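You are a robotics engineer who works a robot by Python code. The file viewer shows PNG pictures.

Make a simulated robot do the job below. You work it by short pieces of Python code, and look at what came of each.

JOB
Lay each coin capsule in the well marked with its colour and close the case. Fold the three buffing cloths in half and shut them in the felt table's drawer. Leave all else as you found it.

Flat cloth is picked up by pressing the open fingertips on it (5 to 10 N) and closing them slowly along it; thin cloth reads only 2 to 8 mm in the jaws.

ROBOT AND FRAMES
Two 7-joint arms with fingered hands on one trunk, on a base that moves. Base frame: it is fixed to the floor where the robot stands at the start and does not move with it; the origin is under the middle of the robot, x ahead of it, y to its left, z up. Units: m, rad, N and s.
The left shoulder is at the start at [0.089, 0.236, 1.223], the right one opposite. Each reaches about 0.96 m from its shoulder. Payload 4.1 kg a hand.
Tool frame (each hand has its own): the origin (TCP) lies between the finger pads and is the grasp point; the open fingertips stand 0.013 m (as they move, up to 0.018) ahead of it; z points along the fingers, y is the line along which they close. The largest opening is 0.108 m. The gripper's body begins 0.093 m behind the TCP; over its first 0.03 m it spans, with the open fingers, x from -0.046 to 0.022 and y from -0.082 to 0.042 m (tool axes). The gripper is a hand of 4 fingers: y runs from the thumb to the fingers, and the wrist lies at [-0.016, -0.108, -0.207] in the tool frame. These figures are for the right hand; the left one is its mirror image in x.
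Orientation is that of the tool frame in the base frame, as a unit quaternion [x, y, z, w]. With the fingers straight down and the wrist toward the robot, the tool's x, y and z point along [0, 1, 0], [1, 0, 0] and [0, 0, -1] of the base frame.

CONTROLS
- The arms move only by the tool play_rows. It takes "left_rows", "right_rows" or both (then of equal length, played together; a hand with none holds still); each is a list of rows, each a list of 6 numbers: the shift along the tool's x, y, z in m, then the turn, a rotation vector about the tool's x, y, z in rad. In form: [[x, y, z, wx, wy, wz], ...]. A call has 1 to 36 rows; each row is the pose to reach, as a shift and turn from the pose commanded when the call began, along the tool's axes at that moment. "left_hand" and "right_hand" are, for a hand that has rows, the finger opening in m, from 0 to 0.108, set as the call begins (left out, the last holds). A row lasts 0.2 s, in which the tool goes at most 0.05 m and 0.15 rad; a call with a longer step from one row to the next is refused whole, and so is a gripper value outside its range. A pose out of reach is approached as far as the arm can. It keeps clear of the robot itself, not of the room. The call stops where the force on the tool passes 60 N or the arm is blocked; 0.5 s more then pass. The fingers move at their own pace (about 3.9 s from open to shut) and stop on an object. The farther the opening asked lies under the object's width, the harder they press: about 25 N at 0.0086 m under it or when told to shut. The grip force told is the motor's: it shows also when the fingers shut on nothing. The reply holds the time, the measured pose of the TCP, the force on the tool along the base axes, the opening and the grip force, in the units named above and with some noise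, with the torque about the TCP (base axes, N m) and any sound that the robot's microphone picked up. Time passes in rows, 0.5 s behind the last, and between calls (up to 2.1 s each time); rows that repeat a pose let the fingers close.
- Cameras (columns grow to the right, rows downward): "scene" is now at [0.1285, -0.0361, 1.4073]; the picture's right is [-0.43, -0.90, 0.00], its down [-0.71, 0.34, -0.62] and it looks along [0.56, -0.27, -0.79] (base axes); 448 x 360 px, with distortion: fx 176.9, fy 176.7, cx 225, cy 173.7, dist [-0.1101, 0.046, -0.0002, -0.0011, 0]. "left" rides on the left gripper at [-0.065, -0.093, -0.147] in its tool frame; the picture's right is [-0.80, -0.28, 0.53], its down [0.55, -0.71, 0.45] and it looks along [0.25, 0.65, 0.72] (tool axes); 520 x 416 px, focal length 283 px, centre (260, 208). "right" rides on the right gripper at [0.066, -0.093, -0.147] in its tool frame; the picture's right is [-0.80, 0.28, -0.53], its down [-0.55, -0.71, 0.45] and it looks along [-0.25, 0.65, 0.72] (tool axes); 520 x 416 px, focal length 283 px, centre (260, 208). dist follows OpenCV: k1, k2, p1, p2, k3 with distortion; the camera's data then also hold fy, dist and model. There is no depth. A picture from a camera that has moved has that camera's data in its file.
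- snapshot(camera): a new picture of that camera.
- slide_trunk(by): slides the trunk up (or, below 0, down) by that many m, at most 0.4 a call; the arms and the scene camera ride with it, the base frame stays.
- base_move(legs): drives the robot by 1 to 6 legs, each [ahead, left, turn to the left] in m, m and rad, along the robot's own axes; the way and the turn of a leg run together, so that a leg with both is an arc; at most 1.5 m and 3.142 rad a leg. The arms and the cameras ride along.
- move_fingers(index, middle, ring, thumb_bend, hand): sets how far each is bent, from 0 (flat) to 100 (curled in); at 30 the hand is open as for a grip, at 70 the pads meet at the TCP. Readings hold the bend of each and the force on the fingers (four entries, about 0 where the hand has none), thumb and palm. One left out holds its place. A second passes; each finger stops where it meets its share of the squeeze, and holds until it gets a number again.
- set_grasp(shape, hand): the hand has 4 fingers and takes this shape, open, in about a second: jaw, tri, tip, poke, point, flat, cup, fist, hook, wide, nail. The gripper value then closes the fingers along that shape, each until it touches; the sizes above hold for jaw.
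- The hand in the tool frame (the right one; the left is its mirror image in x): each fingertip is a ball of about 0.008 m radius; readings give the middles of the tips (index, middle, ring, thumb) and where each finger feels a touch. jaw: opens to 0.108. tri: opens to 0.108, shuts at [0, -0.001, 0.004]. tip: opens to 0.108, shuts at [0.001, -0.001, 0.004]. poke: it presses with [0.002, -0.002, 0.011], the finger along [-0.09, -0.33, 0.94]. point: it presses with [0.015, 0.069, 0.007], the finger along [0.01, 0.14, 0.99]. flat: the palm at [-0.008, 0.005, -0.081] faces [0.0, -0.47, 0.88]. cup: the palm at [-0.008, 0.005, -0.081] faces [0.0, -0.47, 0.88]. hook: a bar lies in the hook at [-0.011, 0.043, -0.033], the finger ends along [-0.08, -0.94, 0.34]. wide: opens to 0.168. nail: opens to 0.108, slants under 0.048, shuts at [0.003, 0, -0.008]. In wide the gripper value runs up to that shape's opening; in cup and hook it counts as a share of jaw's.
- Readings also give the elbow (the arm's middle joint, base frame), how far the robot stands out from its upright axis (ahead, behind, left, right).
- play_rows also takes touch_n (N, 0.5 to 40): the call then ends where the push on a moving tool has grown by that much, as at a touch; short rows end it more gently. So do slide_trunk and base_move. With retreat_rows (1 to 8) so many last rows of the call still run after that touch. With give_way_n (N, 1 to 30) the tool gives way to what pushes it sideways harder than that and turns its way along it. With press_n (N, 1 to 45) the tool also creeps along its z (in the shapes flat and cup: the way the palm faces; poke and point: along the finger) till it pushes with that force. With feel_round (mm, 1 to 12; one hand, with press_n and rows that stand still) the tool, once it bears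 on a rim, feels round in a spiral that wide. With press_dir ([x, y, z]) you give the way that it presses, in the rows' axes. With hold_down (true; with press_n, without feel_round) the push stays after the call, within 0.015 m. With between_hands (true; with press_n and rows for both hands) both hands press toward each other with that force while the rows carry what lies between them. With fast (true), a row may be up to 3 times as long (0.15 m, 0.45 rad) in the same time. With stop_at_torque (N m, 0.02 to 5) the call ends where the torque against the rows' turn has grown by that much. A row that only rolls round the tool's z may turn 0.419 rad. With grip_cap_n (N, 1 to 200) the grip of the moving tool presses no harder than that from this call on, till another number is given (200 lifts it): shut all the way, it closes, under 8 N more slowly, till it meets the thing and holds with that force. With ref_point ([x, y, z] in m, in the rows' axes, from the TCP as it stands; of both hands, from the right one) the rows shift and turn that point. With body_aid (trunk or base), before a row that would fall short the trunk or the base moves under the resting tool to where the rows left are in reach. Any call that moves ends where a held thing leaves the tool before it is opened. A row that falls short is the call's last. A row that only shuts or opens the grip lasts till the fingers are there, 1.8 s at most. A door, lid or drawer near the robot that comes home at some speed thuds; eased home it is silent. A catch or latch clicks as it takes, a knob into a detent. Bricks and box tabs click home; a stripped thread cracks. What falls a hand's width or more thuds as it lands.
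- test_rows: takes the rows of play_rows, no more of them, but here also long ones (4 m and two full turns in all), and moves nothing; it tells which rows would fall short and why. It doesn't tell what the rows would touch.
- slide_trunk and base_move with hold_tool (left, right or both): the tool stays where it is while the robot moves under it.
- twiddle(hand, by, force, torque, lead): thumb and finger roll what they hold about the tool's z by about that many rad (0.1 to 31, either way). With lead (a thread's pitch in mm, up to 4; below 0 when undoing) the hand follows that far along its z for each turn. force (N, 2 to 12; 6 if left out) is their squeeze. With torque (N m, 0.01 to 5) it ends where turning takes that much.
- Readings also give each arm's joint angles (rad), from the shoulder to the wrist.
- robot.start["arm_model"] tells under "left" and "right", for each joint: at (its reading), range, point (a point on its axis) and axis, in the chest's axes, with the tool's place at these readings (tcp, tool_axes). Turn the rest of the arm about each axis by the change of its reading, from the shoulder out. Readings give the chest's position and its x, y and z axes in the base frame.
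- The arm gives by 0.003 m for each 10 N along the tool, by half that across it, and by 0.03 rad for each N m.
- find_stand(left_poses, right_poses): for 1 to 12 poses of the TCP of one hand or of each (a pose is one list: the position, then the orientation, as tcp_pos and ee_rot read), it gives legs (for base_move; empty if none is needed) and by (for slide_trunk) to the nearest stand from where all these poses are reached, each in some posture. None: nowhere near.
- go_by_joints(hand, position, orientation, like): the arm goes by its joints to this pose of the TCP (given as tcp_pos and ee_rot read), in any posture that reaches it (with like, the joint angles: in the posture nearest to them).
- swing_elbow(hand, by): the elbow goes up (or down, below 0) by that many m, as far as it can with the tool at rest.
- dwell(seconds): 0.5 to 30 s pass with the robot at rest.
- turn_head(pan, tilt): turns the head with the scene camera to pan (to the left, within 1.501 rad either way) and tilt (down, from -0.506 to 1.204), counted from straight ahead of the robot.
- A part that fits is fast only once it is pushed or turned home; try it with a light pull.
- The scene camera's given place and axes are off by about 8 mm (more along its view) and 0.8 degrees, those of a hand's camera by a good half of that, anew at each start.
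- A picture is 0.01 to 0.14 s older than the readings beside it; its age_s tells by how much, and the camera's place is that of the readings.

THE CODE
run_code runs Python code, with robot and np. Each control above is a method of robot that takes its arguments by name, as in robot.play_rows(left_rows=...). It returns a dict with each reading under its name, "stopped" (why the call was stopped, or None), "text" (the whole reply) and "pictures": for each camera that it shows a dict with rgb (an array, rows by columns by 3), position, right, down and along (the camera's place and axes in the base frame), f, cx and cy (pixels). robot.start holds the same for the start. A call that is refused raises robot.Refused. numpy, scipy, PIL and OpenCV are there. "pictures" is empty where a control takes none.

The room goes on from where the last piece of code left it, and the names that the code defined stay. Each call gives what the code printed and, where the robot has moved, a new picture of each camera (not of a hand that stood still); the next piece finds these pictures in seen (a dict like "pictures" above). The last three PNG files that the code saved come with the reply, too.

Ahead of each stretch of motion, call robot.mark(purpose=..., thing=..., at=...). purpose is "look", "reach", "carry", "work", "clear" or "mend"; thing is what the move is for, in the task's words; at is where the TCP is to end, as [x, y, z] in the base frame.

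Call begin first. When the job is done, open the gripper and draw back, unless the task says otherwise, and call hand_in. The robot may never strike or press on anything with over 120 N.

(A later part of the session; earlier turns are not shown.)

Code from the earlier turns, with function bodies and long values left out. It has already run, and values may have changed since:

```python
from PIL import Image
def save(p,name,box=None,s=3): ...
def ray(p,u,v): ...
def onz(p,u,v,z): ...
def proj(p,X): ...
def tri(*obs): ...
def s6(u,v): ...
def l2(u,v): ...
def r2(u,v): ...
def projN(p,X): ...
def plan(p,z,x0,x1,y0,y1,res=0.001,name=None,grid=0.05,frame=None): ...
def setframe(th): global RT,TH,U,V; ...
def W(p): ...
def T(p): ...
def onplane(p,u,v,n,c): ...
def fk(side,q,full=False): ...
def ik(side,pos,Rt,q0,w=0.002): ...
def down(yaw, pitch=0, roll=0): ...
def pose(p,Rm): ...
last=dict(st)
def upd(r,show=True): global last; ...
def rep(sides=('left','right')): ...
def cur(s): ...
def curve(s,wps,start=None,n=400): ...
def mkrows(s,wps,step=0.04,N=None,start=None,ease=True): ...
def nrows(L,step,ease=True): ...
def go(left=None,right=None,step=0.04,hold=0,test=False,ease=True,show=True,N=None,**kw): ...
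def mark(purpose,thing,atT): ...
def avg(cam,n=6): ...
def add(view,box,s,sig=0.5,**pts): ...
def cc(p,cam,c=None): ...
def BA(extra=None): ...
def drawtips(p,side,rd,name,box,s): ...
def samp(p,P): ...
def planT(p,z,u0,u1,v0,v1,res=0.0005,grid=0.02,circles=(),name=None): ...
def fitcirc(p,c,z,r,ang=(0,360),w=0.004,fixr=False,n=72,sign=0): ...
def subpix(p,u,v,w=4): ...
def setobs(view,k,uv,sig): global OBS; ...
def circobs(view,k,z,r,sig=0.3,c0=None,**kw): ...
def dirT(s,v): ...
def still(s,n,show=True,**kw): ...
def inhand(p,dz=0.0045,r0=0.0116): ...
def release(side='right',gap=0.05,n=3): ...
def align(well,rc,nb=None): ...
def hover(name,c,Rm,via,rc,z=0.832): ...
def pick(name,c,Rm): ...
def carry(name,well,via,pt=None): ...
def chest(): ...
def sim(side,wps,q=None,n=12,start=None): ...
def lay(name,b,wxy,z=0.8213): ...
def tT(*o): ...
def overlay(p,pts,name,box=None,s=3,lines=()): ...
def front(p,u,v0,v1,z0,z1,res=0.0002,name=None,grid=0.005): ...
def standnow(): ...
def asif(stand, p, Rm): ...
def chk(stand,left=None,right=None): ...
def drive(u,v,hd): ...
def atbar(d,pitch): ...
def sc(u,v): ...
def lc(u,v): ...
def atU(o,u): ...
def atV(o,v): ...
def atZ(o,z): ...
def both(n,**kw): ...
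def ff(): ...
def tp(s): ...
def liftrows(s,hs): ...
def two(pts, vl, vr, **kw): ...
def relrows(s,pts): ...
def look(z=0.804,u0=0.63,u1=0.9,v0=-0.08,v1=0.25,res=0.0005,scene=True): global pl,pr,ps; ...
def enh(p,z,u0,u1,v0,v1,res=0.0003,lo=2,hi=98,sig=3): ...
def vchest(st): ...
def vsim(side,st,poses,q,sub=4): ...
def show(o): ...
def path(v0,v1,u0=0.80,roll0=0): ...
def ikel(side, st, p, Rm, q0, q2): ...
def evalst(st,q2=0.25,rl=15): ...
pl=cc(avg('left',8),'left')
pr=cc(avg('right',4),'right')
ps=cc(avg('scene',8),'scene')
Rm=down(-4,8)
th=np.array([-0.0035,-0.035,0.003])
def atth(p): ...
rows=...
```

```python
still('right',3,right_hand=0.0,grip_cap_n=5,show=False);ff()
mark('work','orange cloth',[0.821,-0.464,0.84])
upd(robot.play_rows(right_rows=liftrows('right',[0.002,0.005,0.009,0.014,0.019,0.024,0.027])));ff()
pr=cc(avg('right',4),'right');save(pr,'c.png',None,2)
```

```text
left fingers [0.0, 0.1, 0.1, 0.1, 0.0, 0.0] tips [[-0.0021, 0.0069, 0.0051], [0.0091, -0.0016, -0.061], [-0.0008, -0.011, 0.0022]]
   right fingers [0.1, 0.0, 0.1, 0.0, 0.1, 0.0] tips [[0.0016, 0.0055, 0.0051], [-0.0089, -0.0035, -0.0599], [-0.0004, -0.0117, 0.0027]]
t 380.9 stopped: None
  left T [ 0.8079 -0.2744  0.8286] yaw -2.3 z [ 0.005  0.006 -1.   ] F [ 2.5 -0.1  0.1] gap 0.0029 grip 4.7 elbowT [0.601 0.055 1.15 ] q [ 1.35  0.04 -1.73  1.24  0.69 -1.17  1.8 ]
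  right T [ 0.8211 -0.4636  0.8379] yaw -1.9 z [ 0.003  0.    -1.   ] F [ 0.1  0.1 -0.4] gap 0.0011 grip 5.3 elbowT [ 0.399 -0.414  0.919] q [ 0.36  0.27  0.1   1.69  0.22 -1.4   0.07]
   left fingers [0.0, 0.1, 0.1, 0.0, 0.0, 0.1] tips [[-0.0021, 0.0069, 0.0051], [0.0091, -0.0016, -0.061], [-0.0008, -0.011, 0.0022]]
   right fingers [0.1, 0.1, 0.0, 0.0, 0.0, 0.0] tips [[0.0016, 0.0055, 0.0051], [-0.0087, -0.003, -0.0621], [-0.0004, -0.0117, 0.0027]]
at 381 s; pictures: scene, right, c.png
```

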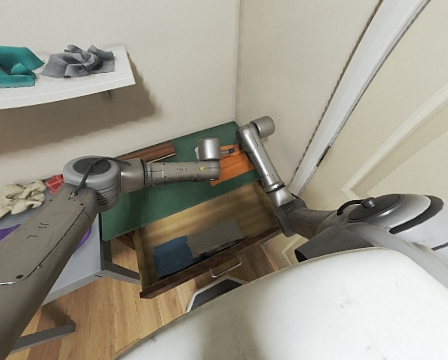

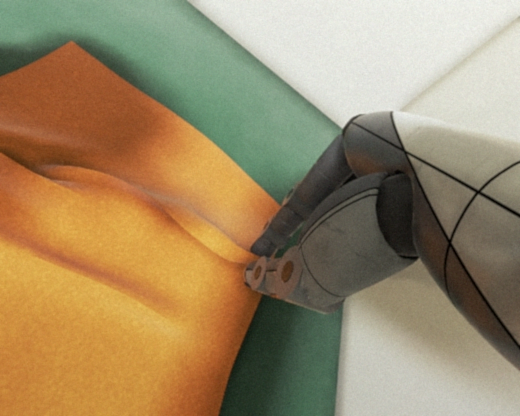

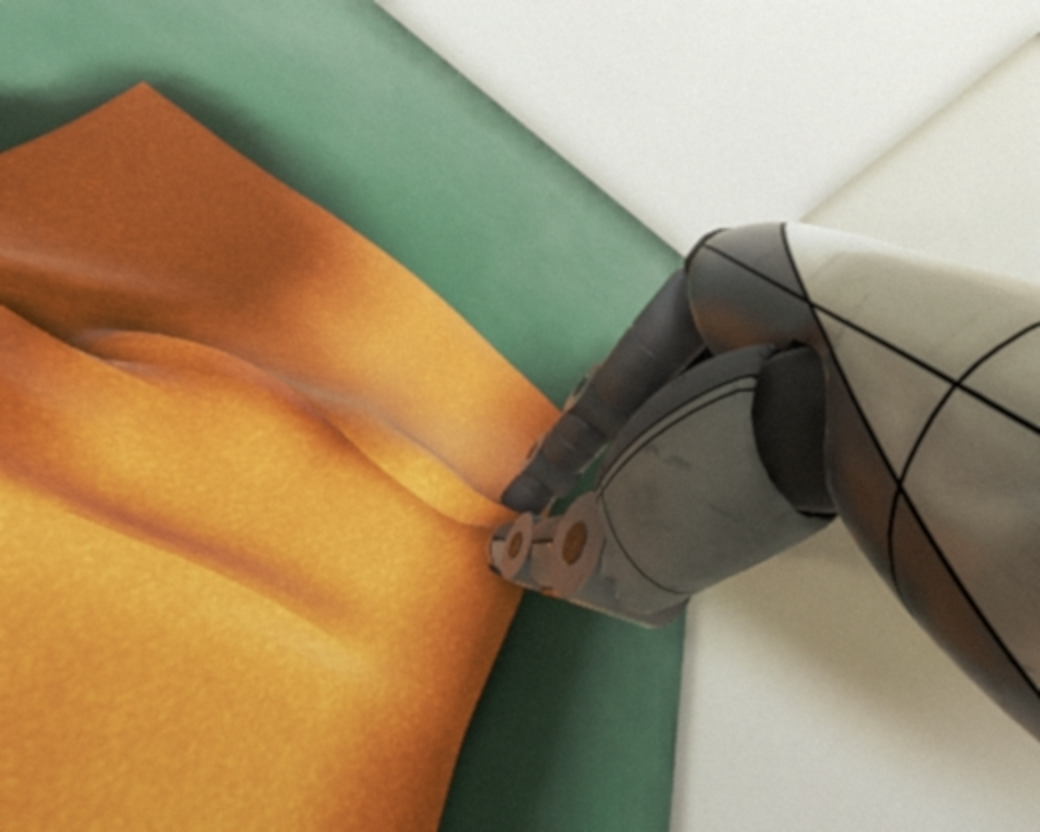

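```python
pts=[(0.81,0.885,2),(0.78,0.94,6),(0.70,0.95,12),(0.635,0.937,17),(0.617,0.89,15),(0.63,0.842,12)]
vl=[-0.272,-0.262,-0.238,-0.224,-0.223,-0.223];vr=[v-0.19 for v in vl]
pts2=[(0.60,0.82,10),(0.565,0.789,6),(0.53,0.753,1),(0.503,0.727,-4),(0.486,0.719,-8)]
mk=lambda pts,v:[(W([q[0],vv,q[1]]),down(0,q[2])) for q,vv in zip(pts,v)]
L=mk(pts,vl);Rr=mk(pts,vr);L2=mk(pts2,[vl[-1]]*5);R2=mk(pts2,[vr[-1]]*5)
for s,w in(('left',L+L2),('right',Rr+R2)): show(sim(s,w,n=8));print()
r=go(left=L+L2,right=Rr+R2,N=34,test=True)
```

```text
[ 1.44  0.11 -1.66  1.39  0.72 -1.29  1.84] err 0.0000 el [0.616 0.068 1.189] wr [ 0.69  -0.254  1.101]
   [ 1.47  0.19 -1.65  1.68  0.64 -1.48  1.98] err 0.0000 el [0.625 0.094 1.21 ] wr [ 0.626 -0.24   1.135]
   [ 1.45  0.21 -1.7   1.93  0.53 -1.7   2.14] err 0.0000 el [0.625 0.102 1.202] wr [ 0.541 -0.22   1.128]
   [ 1.39  0.14 -1.8   2.06  0.43 -1.89  2.28] err 0.0000 el [0.616 0.088 1.172] wr [ 0.465 -0.208  1.095]
   [ 1.31  0.12 -1.88  1.94  0.38 -1.77  2.3 ] err 0.0000 el [0.606 0.089 1.137] wr [ 0.472 -0.207  1.037]
   [ 1.23  0.08 -1.94  1.91  0.37 -1.74  2.34] err 0.0000 el [0.591 0.084 1.104] wr [ 0.45  -0.207  0.998]
   [ 1.13  0.04 -1.98  1.87  0.38 -1.7   2.36] err 0.0000 el [0.571 0.08  1.068] wr [ 0.422 -0.207  0.963]
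   [ 1.05  0.02 -1.99  1.85  0.44 -1.6   2.35] err 0.0000 el [0.553 0.084 1.04 ] wr [ 0.408 -0.207  0.939]

   [ 0.37  0.29  0.12  1.87  0.26 -1.54  0.07] err 0.0000 el [ 0.403 -0.425  0.922] wr [ 0.684 -0.476  1.106]
   [ 0.28  0.26  0.13  2.13  0.24 -1.62  0.09] err 0.0000 el [ 0.371 -0.418  0.906] wr [ 0.618 -0.46   1.135]
   [ 0.11  0.2   0.11  2.37  0.19 -1.6   0.09] err 0.0000 el [ 0.303 -0.398  0.882] wr [ 0.535 -0.441  1.126]
   [-0.19  0.43 -0.1   2.49  0.14 -1.32  0.37] err 0.0008 el [ 0.186 -0.479  0.904] wr [ 0.463 -0.43   1.091]
   [-0.24  0.39 -0.14  2.35  0.1  -1.19  0.34] err 0.0000 el [ 0.165 -0.463  0.899] wr [ 0.474 -0.429  1.034]
   [-0.34  0.37 -0.17  2.32  0.09 -1.13  0.31] err 0.0000 el [ 0.124 -0.453  0.905] wr [ 0.449 -0.429  0.997]
   [-0.44  0.37 -0.2   2.28  0.09 -1.11  0.3 ] err 0.0000 el [ 0.086 -0.447  0.916] wr [ 0.421 -0.429  0.963]
   [-0.48  0.38 -0.22  2.24  0.12 -1.19  0.29] err 0.0000 el [ 0.07  -0.449  0.924] wr [ 0.408 -0.429  0.939]

34 rows; every row is in reach
left fingertips at the last pose, as now bent (base frame): [[0.455, -0.294, 0.713], [0.457, -0.283, 0.779], [0.458, -0.265, 0.788], [0.439, -0.29, 0.717]]
right fingertips at the last pose, as now bent (base frame): [[0.426, -0.477, 0.713], [0.426, -0.488, 0.781], [0.422, -0.506, 0.788], [0.409, -0.477, 0.718]]
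at 381 s; pictures: scene
```

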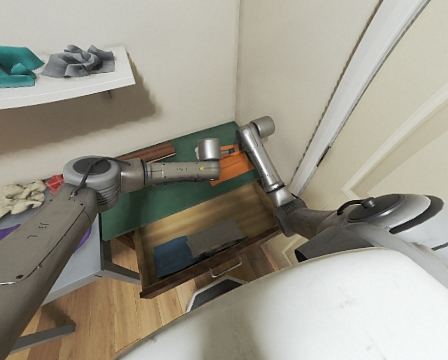

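```python
ptsR=[(0.812,0.887,1),(0.78,0.94,3),(0.70,0.95,6),(0.635,0.937,7),(0.617,0.89,8),(0.63,0.842,9)]
ptsL=[(0.805,0.885,2),(0.78,0.94,6),(0.70,0.95,11),(0.635,0.937,14),(0.617,0.89,13),(0.63,0.842,11)]
L=mk(ptsL,vl);Rr=mk(ptsR,vr)
o=sim('right',Rr,n=8);print(max(x[0][3] for x in o),min(x[2][1] for x in o),min(x[0][5] for x in sim('left',L,n=8)))
assert max(x[0][3] for x in o)<2.47
mark('carry','orange cloth',[0.63,-0.223,0.842])
go(left=L,right=Rr,N=25);ff()
pl=cc(avg('left',3),'left');pr=cc(avg('right',3),'right');ps=cc(avg('scene',4),'scene')
Image.fromarray(np.vstack([front(p,0.628,-0.48,-0.16,0.68,0.87,0.0006,grid=0.01) for p in(pl,pr,ps)])).save('a.png')
```

```text
2.4749138758200644 -0.4266959083610781 -1.857055104286517
Traceback (most recent call last):
  File "code132", line 5, in <module>
    assert max(x[0][3] for x in o)<2.47
           ^^^^^^^^^^^^^^^^^^^^^^^^^^^^
AssertionError
at 381 s; pictures: none, as the robot has not moved
```

```python
ptsR=[(0.812,0.887,1),(0.78,0.94,3),(0.70,0.95,5),(0.638,0.935,6),(0.62,0.887,7),(0.63,0.842,9)]
ptsL=[(0.805,0.885,2),(0.78,0.94,6),(0.70,0.95,11),(0.638,0.935,14),(0.62,0.887,13),(0.63,0.842,11)]
L=mk(ptsL,vl);Rr=mk(ptsR,vr)
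mark('carry','orange cloth',[0.63,-0.223,0.842])
go(left=L,right=Rr,N=25);ff()
pl=cc(avg('left',3),'left');pr=cc(avg('right',3),'right');ps=cc(avg('scene',4),'scene')
Image.fromarray(np.vstack([front(p,0.628,-0.48,-0.16,0.68,0.87,0.0006,grid=0.01) for p in(pl,pr,ps)])).save('a.png')
```

```text
t 387.2 stopped: None
  left T [ 0.6311 -0.2227  0.842 ] yaw -0.0 z [ 0.189  0.002 -0.982] F [1.5 1.  0.7] gap 0.0029 grip 5.5 elbowT [0.604 0.094 1.134] q [ 1.3   0.12 -1.89  1.91  0.4  -1.71  2.29]
  right T [ 0.6299 -0.413   0.8417] yaw -0.1 z [ 0.157 -0.004 -0.988] F [0.2 0.5 0.7] gap 0.0013 grip 5.0 elbowT [ 0.187 -0.399  0.878] q [-0.18  0.21 -0.04  2.32  0.13 -1.32  0.13]
   left fingers [0.0, 0.1, 0.1, 0.1, 0.0, 0.1] tips [[-0.0021, 0.0069, 0.0051], [0.0091, -0.0016, -0.061], [-0.0008, -0.011, 0.0022]]
   right fingers [0.0, 0.0, 0.1, 0.0, 0.1, 0.0] tips [[0.0016, 0.0055, 0.0051], [-0.0087, -0.003, -0.0621], [-0.0004, -0.0117, 0.0027]]
at 387 s; pictures: scene, right, left, a.png
```

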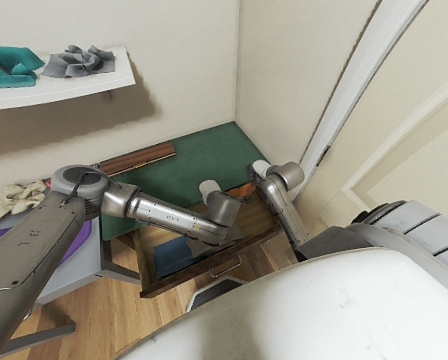

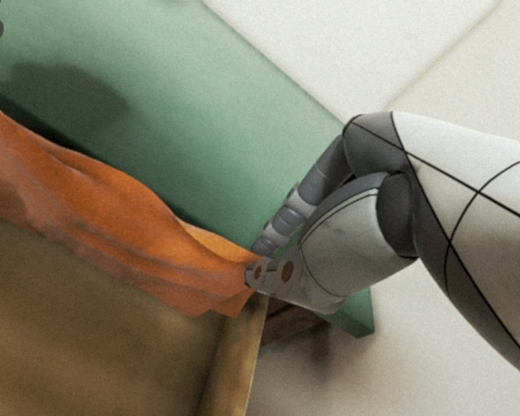

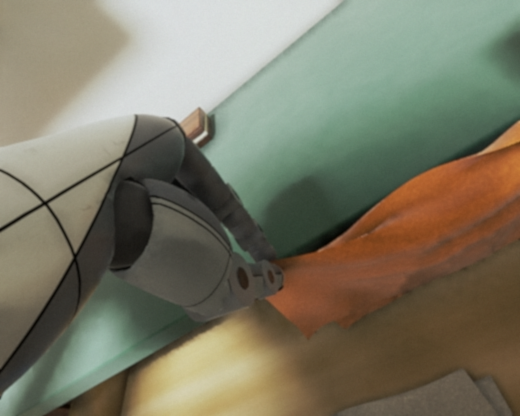

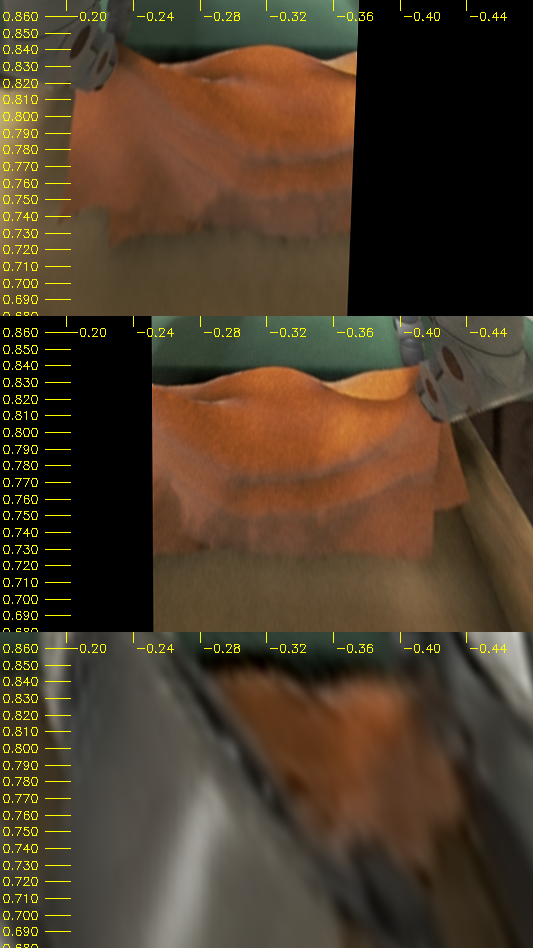

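```python
mark('carry','orange cloth',[0.486,-0.223,0.719])
p2=[(0.60,0.818,9),(0.565,0.787,5),(0.53,0.752,1),(0.503,0.727,-4),(0.486,0.719,-8)]
two(p2,-0.223,-0.413,N=18)
look(0.696,0.44,0.68,-0.47,-0.15,0.0006)
```

```text
t 391.5 stopped: None
  left T [ 0.4857 -0.2238  0.7181] yaw -0.2 z [-0.14  -0.003 -0.99 ] F [3.7 0.6 1.6] gap 0.0029 grip 4.8 elbowT [0.553 0.084 1.043] q [ 1.05  0.02 -2.    1.84  0.44 -1.59  2.36]
  right T [ 0.4866 -0.4125  0.7196] yaw 0.1 z [-0.142  0.004 -0.99 ] F [ 0.3 -2.1  1.5] gap 0.0011 grip 4.9 elbowT [ 0.071 -0.402  0.909] q [-0.48  0.25 -0.13  2.25  0.13 -1.25  0.14]
at 391 s; pictures: scene, right, left, a.png, b.png
```

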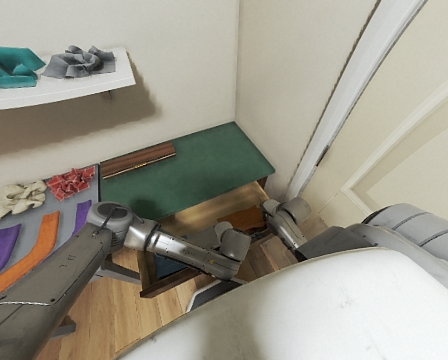

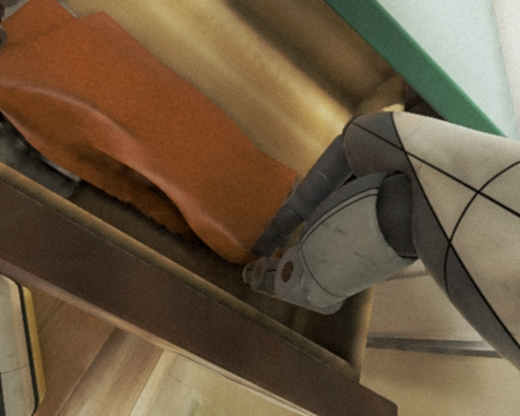

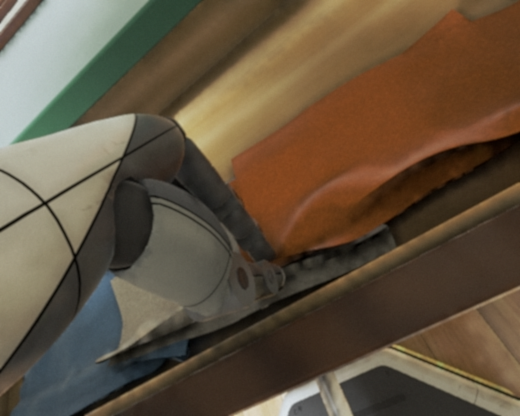

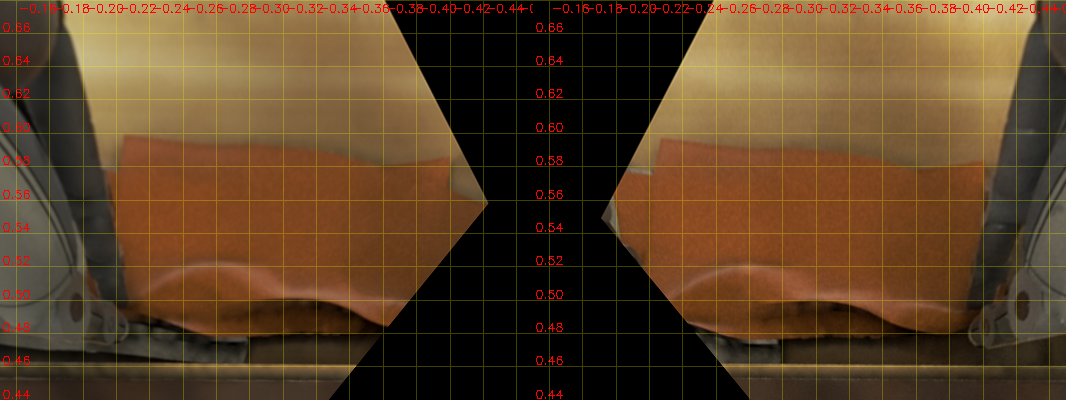

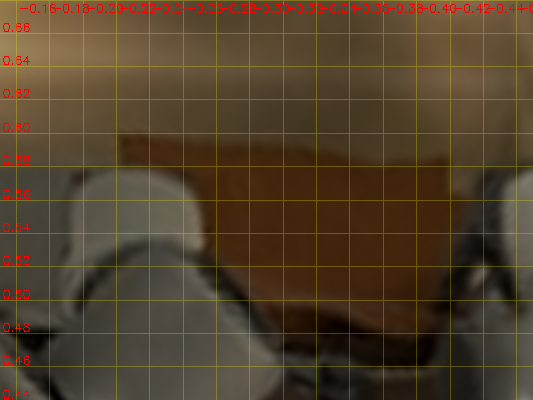

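```python
mark('clear','orange cloth',[0.535,-0.223,0.815])
both(3,left_hand=0.024,right_hand=0.024,grip_cap_n=20)
two([(0.488,0.738,-8),(0.505,0.777,-3),(0.535,0.812,3)],-0.223,-0.413,N=7)
look(0.697,0.42,0.66,-0.48,-0.16,0.0006)
pl=cc(avg('left',8),'left');pr=cc(avg('right',8),'right')
Image.fromarray(np.hstack([np.clip(pl['rgb'][170:416,250:520]*1.4,0,255),np.clip(pr['rgb'][170:416,0:270]*1.4,0,255)]).astype(np.uint8)).resize((1350,615),Image.BICUBIC).save('c.png')
```

```text
t 394.9 stopped: None
  left T [ 0.535  -0.223   0.8123] yaw 0.2 z [ 0.052 -0.    -0.999] F [0.6 0.6 0.1] gap 0.0248 grip 0.0 elbowT [0.582 0.08  1.091] q [ 1.19  0.05 -1.91  2.    0.44 -1.81  2.37]
  right T [ 0.5351 -0.4132  0.8119] yaw 0.0 z [ 0.048  0.001 -0.999] F [-0.3 -0.  -0.2] gap 0.0263 grip 0.2 elbowT [ 0.096 -0.414  0.902] q [-0.41  0.27 -0.1   2.43  0.13 -1.3   0.17]
at 395 s; pictures: scene, right, left, a.png, b.png, c.png
```

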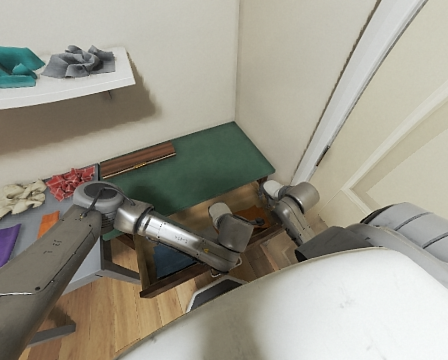

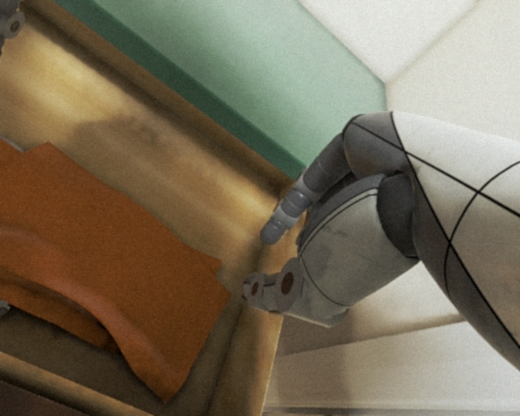

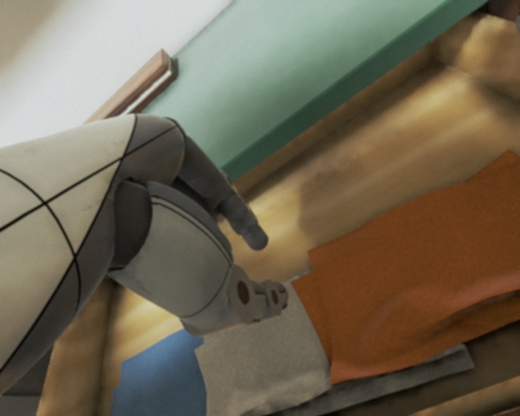

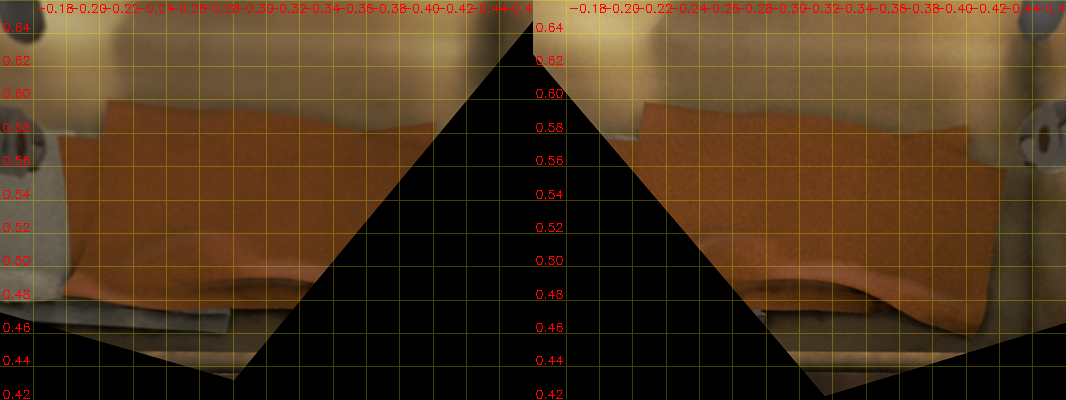

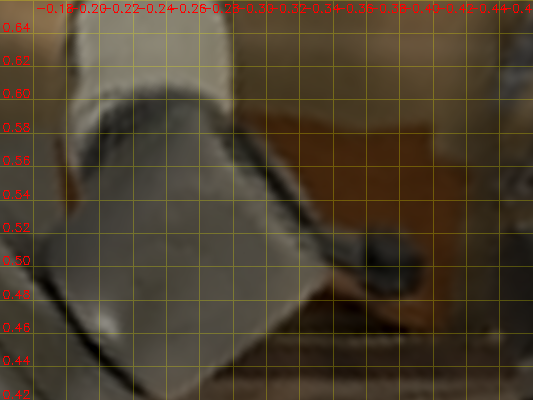

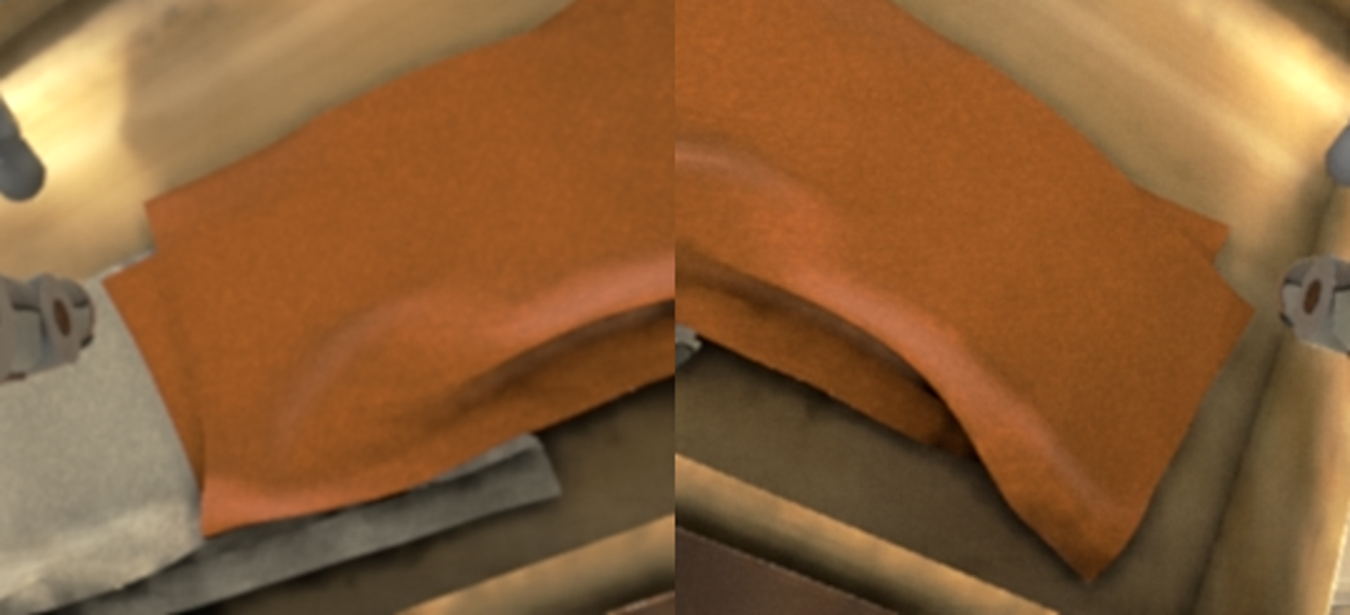

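```python
Rm=down(0,15);th=np.array(last['left_fingertips'][3]);print(th)
print(tT((pl,308,251),(pr,48,141)))
tg=[0.5895,-0.238]
L=[(W([0.565,-0.229,0.775]),down(0,11)),(atth([tg[0]-0.004,tg[1],0.73]),Rm),(atth([tg[0],tg[1],0.711]),Rm)]
show(sim('left',L,n=3))
mark('mend','orange cloth',T(atth([tg[0],tg[1],0.70])))
go(left=L,N=9,hold=2);print(last['left_mean force'])
pl=cc(avg('left',6),'left');pr=cc(avg('right',6),'right')
tt=T(cur('left')[0]+cur('left')[1]@np.array(last['left_fingertips'][3]));print(tt)
Image.fromarray(np.hstack([planT(p,0.694,0.53,0.63,-0.30,-0.17,0.00025,grid=0.01,circles=[(tt[0],tt[1],0.003)]) for p in(pl,pr)])).save('a.png')
```

```text
[ 0.0013 -0.0207  0.0029]
(array([ 0.6031, -0.2238,  0.6915]), array([0.0005, 0.0005]))
   [ 1.18  0.01 -2.01  1.86  0.34 -1.77  2.4 ] err 0.0000 el [0.573 0.067 1.083] wr [ 0.417 -0.212  0.967]
   [ 1.17 -0.02 -2.07  1.71  0.29 -1.69  2.41] err 0.0000 el [0.567 0.057 1.076] wr [ 0.436 -0.22   0.93 ]
   [ 1.13 -0.05 -2.12  1.56  0.26 -1.6   2.42] err 0.0000 el [0.556 0.051 1.062] wr [ 0.451 -0.223  0.891]
t 397.2 stopped: None
  left T [ 0.6086 -0.2393  0.7193] yaw -0.1 z [ 0.26   0.003 -0.966] F [0.9 0.7 3.7] gap 0.025 grip 0.1 elbowT [0.545 0.068 1.037] q [ 1.05 -0.03 -2.05  1.55  0.17 -1.63  2.32]
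  right T [ 0.535  -0.413   0.8117] yaw 0.0 z [ 0.048  0.001 -0.999] F [-0.5  0.2 -0.2] gap 0.0261 grip 0.0 elbowT [ 0.096 -0.413  0.902] q [-0.41  0.27 -0.1   2.43  0.13 -1.3   0.17]
[0.84, 0.78, 3.99]
[ 0.5894 -0.238   0.7111]
at 397 s; pictures: scene, left, a.png
```

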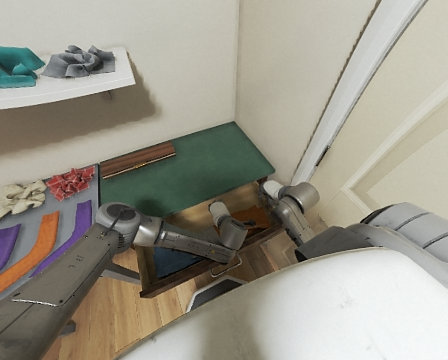

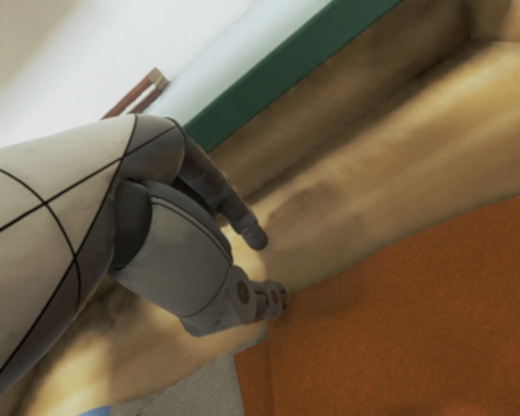

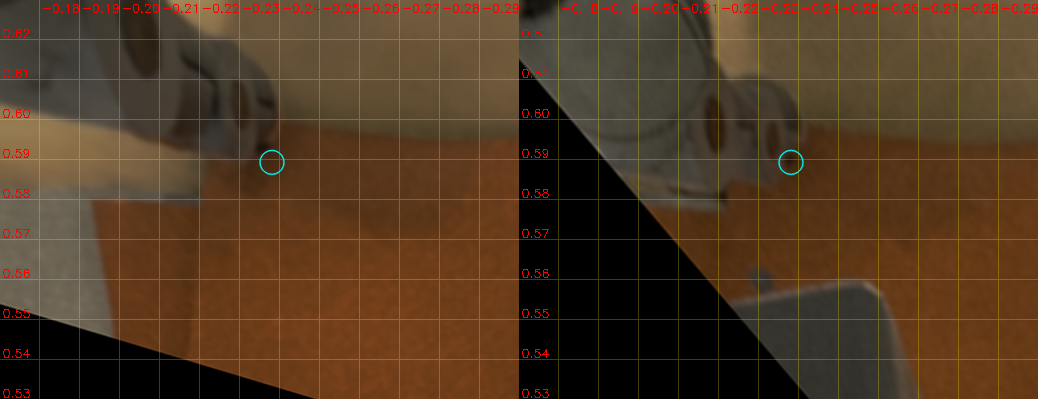

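```python
pdn=[float(x) for x in dirT('left',[0,0,-1])]
upd(robot.play_rows(left_rows=[[float(x) for x in r] for r in relrows('left',[[0.001,0,-0.004],[0.001,0,-0.007],[0.001,0,-0.008]])]),False)
still('left',5,press_n=7,press_dir=pdn,show=False);rep(('left',));ff()
rows=relrows('left',[[-0.1*s,s,0] for s in(0.002,0.005,0.009,0.013,0.017,0.021,0.025,0.027)])
upd(robot.play_rows(left_rows=[[float(x) for x in r] for r in rows],press_n=6,press_dir=pdn));ff()
pl=cc(avg('left',6),'left');pr=cc(avg('right',6),'right')
Image.fromarray(np.hstack([planT(p,0.695,0.44,0.63,-0.47,-0.15,0.0006,grid=0.02) for p in(pl,pr)])).save('a.png')
```

```text
t 399.4 stopped: None
  left T [ 0.6098 -0.2395  0.7071] yaw -0.1 z [ 0.26   0.003 -0.966] F [ 2.7 -0.2  4.2] gap 0.025 grip 0.2 elbowT [0.533 0.075 1.02 ] q [ 0.99 -0.02 -2.02  1.5   0.11 -1.61  2.27]
   left fingers [0.1, 0.1, 0.0, 0.1, 0.7, 0.1] tips [[-0.0019, 0.0207, 0.004], [0.0099, -0.004, -0.0505], [0.0013, -0.0207, 0.0029]]
   right fingers [0.0, 0.0, 0.0, 0.1, 0.0, 0.1] tips [[0.0004, 0.0197, 0.0044], [-0.0092, -0.0046, -0.0499], [-0.0012, -0.0211, 0.0028]]
t 401.5 stopped: None
  left T [ 0.6067 -0.2134  0.706 ] yaw 0.0 z [ 0.257  0.    -0.966] F [ 2.2 -1.6  8.7] gap 0.0256 grip 0.0 elbowT [0.537 0.1   1.017] q [ 0.97  0.04 -2.03  1.57  0.07 -1.62  2.28]
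  right T [ 0.5347 -0.413   0.8117] yaw 0.0 z [ 0.048  0.001 -0.999] F [-0.6  0.4 -0.4] gap 0.0261 grip 0.0 elbowT [ 0.096 -0.414  0.902] q [-0.41  0.27 -0.1   2.43  0.13 -1.3   0.17]
   left fingers [0.0, 0.0, 0.0, 0.0, 5.0, 0.0] tips [[-0.0019, 0.0207, 0.004], [0.0099, -0.004, -0.0505], [0.0015, -0.0189, 0.0027]]
   right fingers [0.0, 0.0, 0.0, 0.1, 0.0, 0.0] tips [[0.0004, 0.0197, 0.0044], [-0.0092, -0.0046, -0.0499], [-0.0012, -0.0211, 0.0028]]
at 401 s; pictures: scene, left, a.png
```

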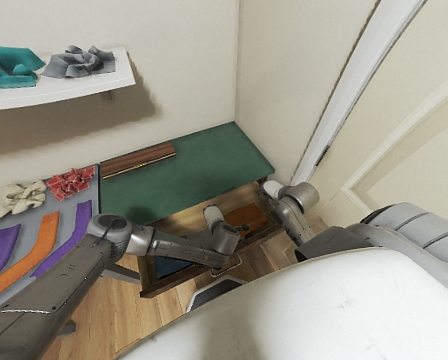

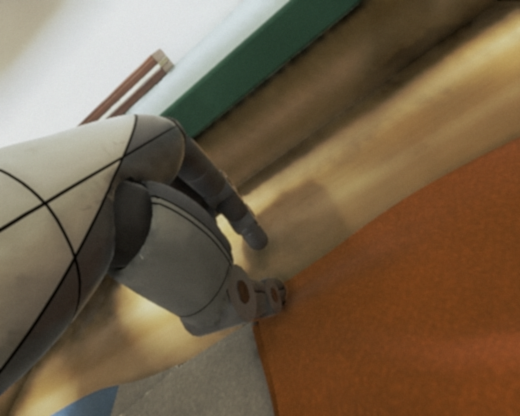

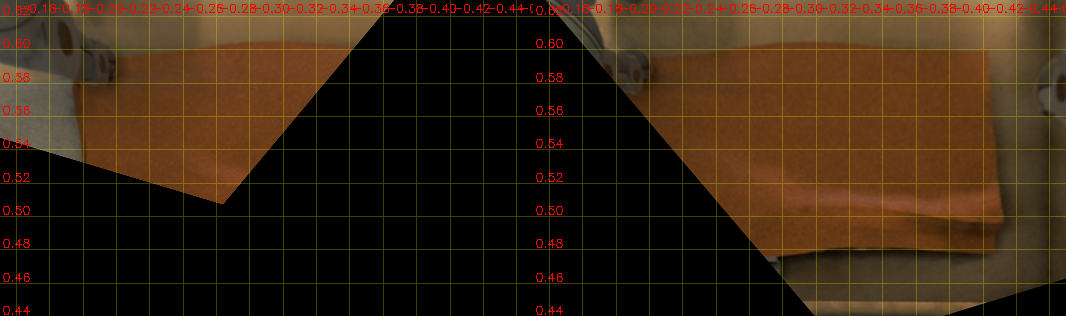

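```python
th=np.array([0.0013,-0.0207,0.0029]);Rm=down(0,15)
mark('mend','white cloth',T(atth([0.553,-0.071,0.708])))
L=[(W([0.605,-0.212,0.728]),None),(W([0.59,-0.15,0.75]),None),(atth([0.555,-0.078,0.738]),Rm),(atth([0.553,-0.072,0.724]),Rm)]
show(sim('left',L,n=3))
go(left=L,N=11,hold=2);print(last['left_mean force'])
pl=cc(avg('left',6),'left');pr=cc(avg('right',6),'right');ps=cc(avg('scene',8),'scene')
tt=T(cur('left')[0]+cur('left')[1]@np.array(last['left_fingertips'][3]));print(tt)
planT(pl,0.699,0.48,0.63,-0.20,0.0,0.00025,grid=0.01,circles=[(tt[0],tt[1],0.003)],name='a.png')
planT(pr,0.696,0.44,0.63,-0.47,-0.15,0.0004,grid=0.02,name='b.png')
planT(ps,0.696,0.42,0.66,-0.48,0.13,0.0006,grid=0.02,name='c.png')
```

```text
[ 1.01  0.14 -2.01  1.78  0.06 -1.72  2.27] err 0.0000 el [0.552 0.131 1.034] wr [ 0.438 -0.165  0.918]
   [ 1.    0.27 -2.06  1.92 -0.01 -1.75  2.31] err 0.0000 el [0.556 0.182 1.041] wr [ 0.427 -0.106  0.921]
   [ 0.96  0.36 -2.14  1.97 -0.1  -1.74  2.35] err 0.0000 el [0.549 0.221 1.039] wr [ 0.414 -0.057  0.904]
t 404.2 stopped: None
  left T [ 0.5732 -0.0722  0.7297] yaw -0.0 z [ 0.266 -0.002 -0.964] F [2.5 1.9 3.7] gap 0.0268 grip 0.1 elbowT [0.55  0.222 1.036] q [ 0.96  0.36 -2.15  1.96 -0.12 -1.74  2.36]
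  right T [ 0.535  -0.4127  0.8119] yaw 0.0 z [ 0.048  0.001 -0.999] F [-0.6  1.1 -0.2] gap 0.0261 grip 0.1 elbowT [ 0.096 -0.414  0.902] q [-0.41  0.27 -0.09  2.43  0.13 -1.3   0.17]
[2.85, 1.28, 3.3]
[ 0.5549 -0.0714  0.7211]
at 404 s; pictures: scene, left, a.png, b.png, c.png
```

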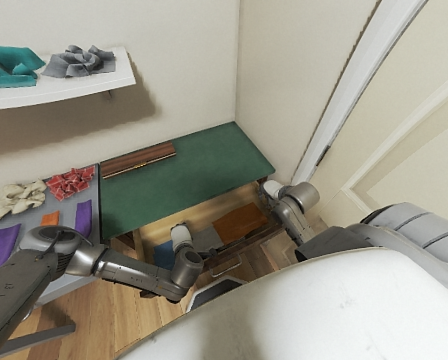

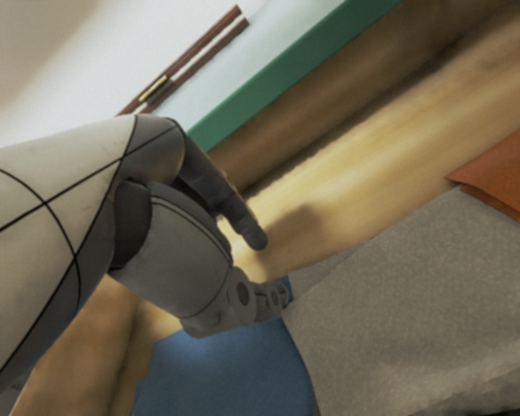

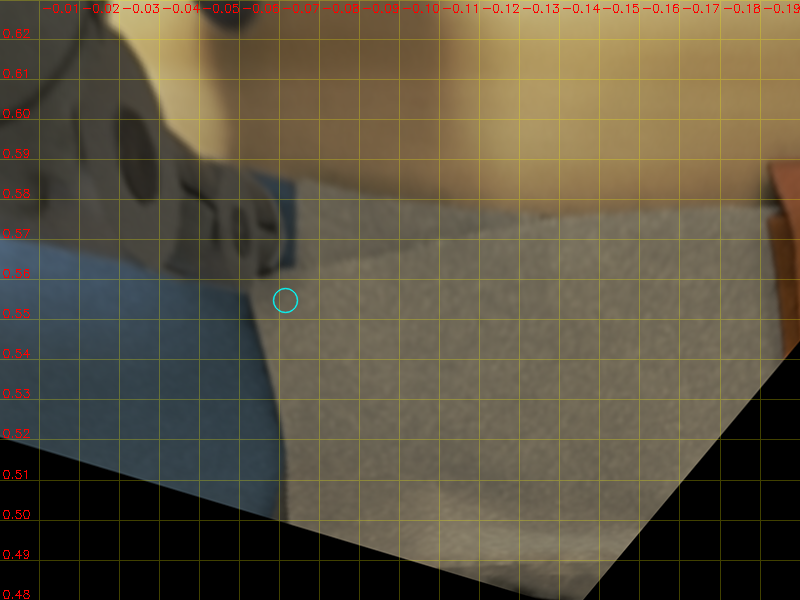

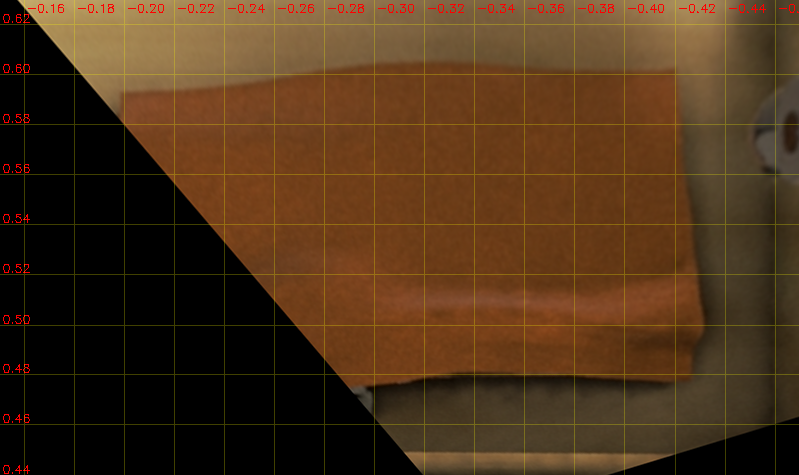

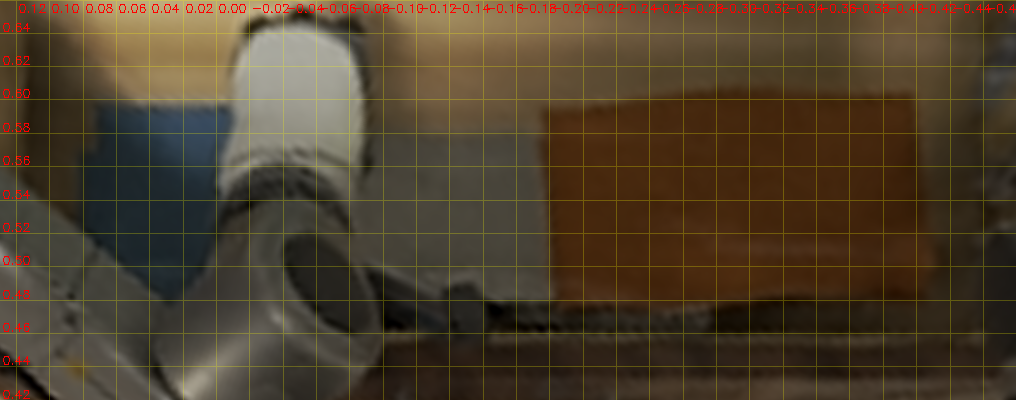

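```python
pdn=[float(x) for x in dirT('left',[0,0,-1])]
FL=lambda rows:[[float(x) for x in r] for r in rows]
upd(robot.play_rows(left_rows=FL(relrows('left',[[-0.003,-0.002,-0.005],[-0.005,-0.004,-0.009],[-0.005,-0.004,-0.011]]))),False)
still('left',5,press_n=6.5,press_dir=pdn,show=False);rep(('left',));ff()
rows=relrows('left',[[s,-0.38*s,0] for s in(0.002,0.005,0.009,0.013,0.017,0.021,0.024,0.025)])
upd(robot.play_rows(left_rows=FL(rows),press_n=5.5,press_dir=pdn),False);rep(('left',));ff()
pl=cc(avg('left',6),'left');ps=cc(avg('scene',8),'scene')
planT(pl,0.699,0.48,0.63,-0.22,0.0,0.00025,grid=0.01,name='a.png')
planT(ps,0.696,0.42,0.66,-0.48,0.13,0.0006,grid=0.02,name='c.png')
```

```text
t 406.7 stopped: None
  left T [ 0.5679 -0.0754  0.7157] yaw -0.0 z [ 0.266 -0.002 -0.964] F [ 0.1 -0.2  3.6] gap 0.0268 grip 0.0 elbowT [0.542 0.218 1.026] q [ 0.93  0.34 -2.16  1.92 -0.13 -1.74  2.36]
   left fingers [0.0, 0.0, 0.0, 0.0, 0.1, 0.0] tips [[-0.0019, 0.0207, 0.004], [0.0099, -0.004, -0.0505], [0.0008, -0.02, 0.0034]]
   right fingers [0.0, 0.0, 0.0, 0.0, 0.1, 0.0] tips [[0.0004, 0.0197, 0.0044], [-0.0092, -0.0046, -0.0499], [-0.0012, -0.0211, 0.0028]]
t 408.6 stopped: None
  left T [ 0.5927 -0.0857  0.7109] yaw -0.1 z [ 0.265  0.001 -0.964] F [2.  1.5 1. ] gap 0.0268 grip 0.1 elbowT [0.547 0.212 1.029] q [ 0.95  0.33 -2.12  1.86 -0.11 -1.67  2.34]
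   left fingers [0.0, 0.0, 0.0, 0.0, 0.1, 0.1] tips [[-0.0019, 0.0207, 0.004], [0.0099, -0.004, -0.0505], [0.0008, -0.02, 0.0034]]
   right fingers [0.0, 0.1, 0.0, 0.0, 0.0, 0.0] tips [[0.0004, 0.0197, 0.0044], [-0.0092, -0.0046, -0.0499], [-0.0012, -0.0211, 0.0028]]
at 409 s; pictures: scene, left, a.png, c.png
```

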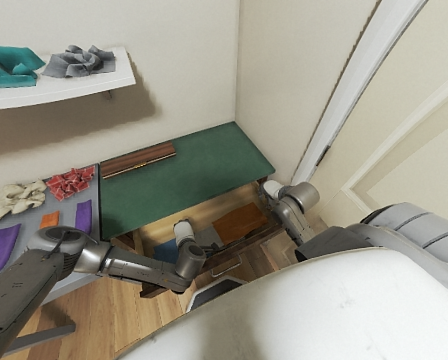

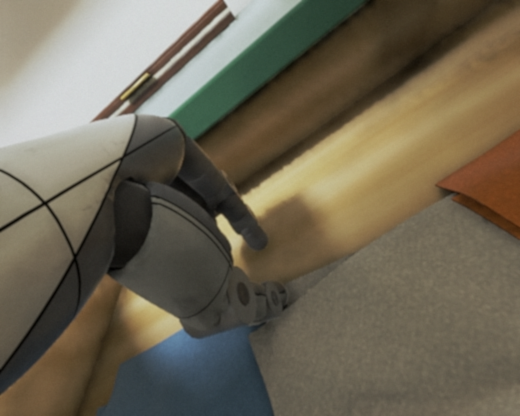

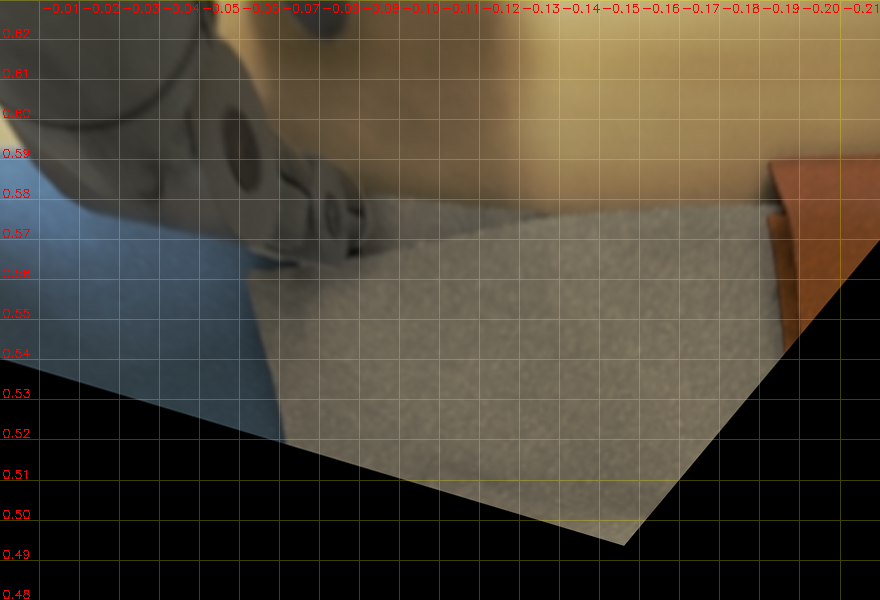

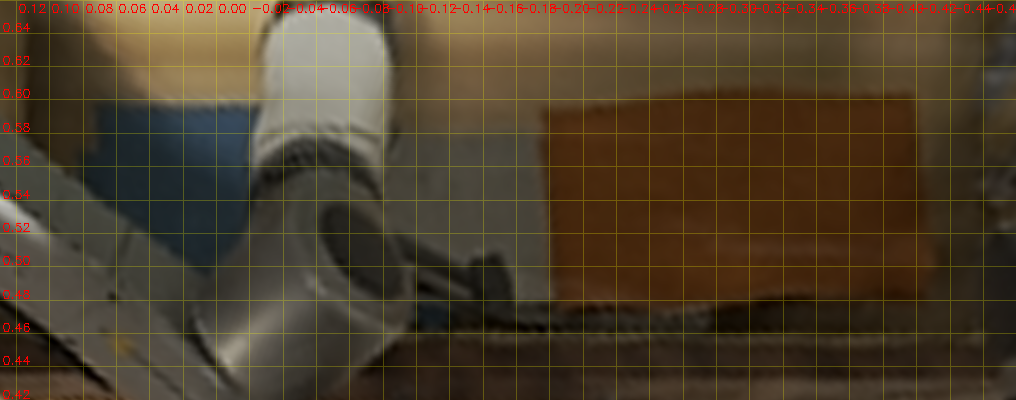

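```python
go(left=[(W([0.582,-0.081,0.716]),None),(W([0.569,-0.076,0.714]),None),(W([0.5675,-0.0755,0.7095]),None)],N=6,show=False)
pdn=[float(x) for x in dirT('left',[0,0,-1])]
still('left',5,press_n=7,press_dir=pdn,show=False);rep(('left',));ff();print(last['left_mean force'])
if tp('left')[2]<0.7098 and last['left_contact_force'][2]>5:
    rows=relrows('left',[[s,-0.38*s,0] for s in(0.002,0.005,0.009,0.013,0.017,0.021,0.024,0.025)])
    upd(robot.play_rows(left_rows=FL(rows),press_n=6,press_dir=pdn),False);rep(('left',));ff()
pl=cc(avg('left',6),'left');ps=cc(avg('scene',8),'scene')
planT(pl,0.696,0.48,0.63,-0.22,0.0,0.00025,grid=0.01,name='a.png')
planT(ps,0.696,0.42,0.66,-0.48,0.13,0.0006,grid=0.02,name='c.png')
```

```text
t 411.6 stopped: None
  left T [ 0.5673 -0.0752  0.7089] yaw -0.0 z [ 0.264 -0.001 -0.964] F [3.1 2.4 5.4] gap 0.0257 grip 0.0 elbowT [0.538 0.219 1.021] q [ 0.92  0.34 -2.15  1.9  -0.14 -1.72  2.36]
   left fingers [0.0, 0.0, 0.1, 0.0, 0.0, 0.1] tips [[-0.0019, 0.0207, 0.004], [0.0099, -0.004, -0.0505], [0.0008, -0.0191, 0.0031]]
   right fingers [0.0, 0.0, 0.0, 0.1, 0.0, 0.1] tips [[0.0004, 0.0197, 0.0044], [-0.0092, -0.0046, -0.0499], [-0.0012, -0.0211, 0.0028]]
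[3.44, 1.99, 5.67]
t 413.7 stopped: None
  left T [ 0.5923 -0.0849  0.709 ] yaw -0.0 z [ 0.263 -0.002 -0.965] F [-0.7  2.8  4.1] gap 0.0274 grip 0.1 elbowT [0.544 0.216 1.027] q [ 0.93  0.34 -2.11  1.85 -0.12 -1.66  2.33]
   left fingers [0.1, 0.1, 0.0, 0.0, 0.0, 0.1] tips [[-0.0019, 0.0207, 0.004], [0.0099, -0.004, -0.0505], [0.0011, -0.0198, 0.0026]]
   right fingers [0.1, 0.0, 0.0, 0.0, 0.0, 0.1] tips [[0.0004, 0.0197, 0.0044], [-0.0092, -0.0046, -0.0499], [-0.0012, -0.0211, 0.0028]]
at 414 s; pictures: scene, a.png, c.png
```

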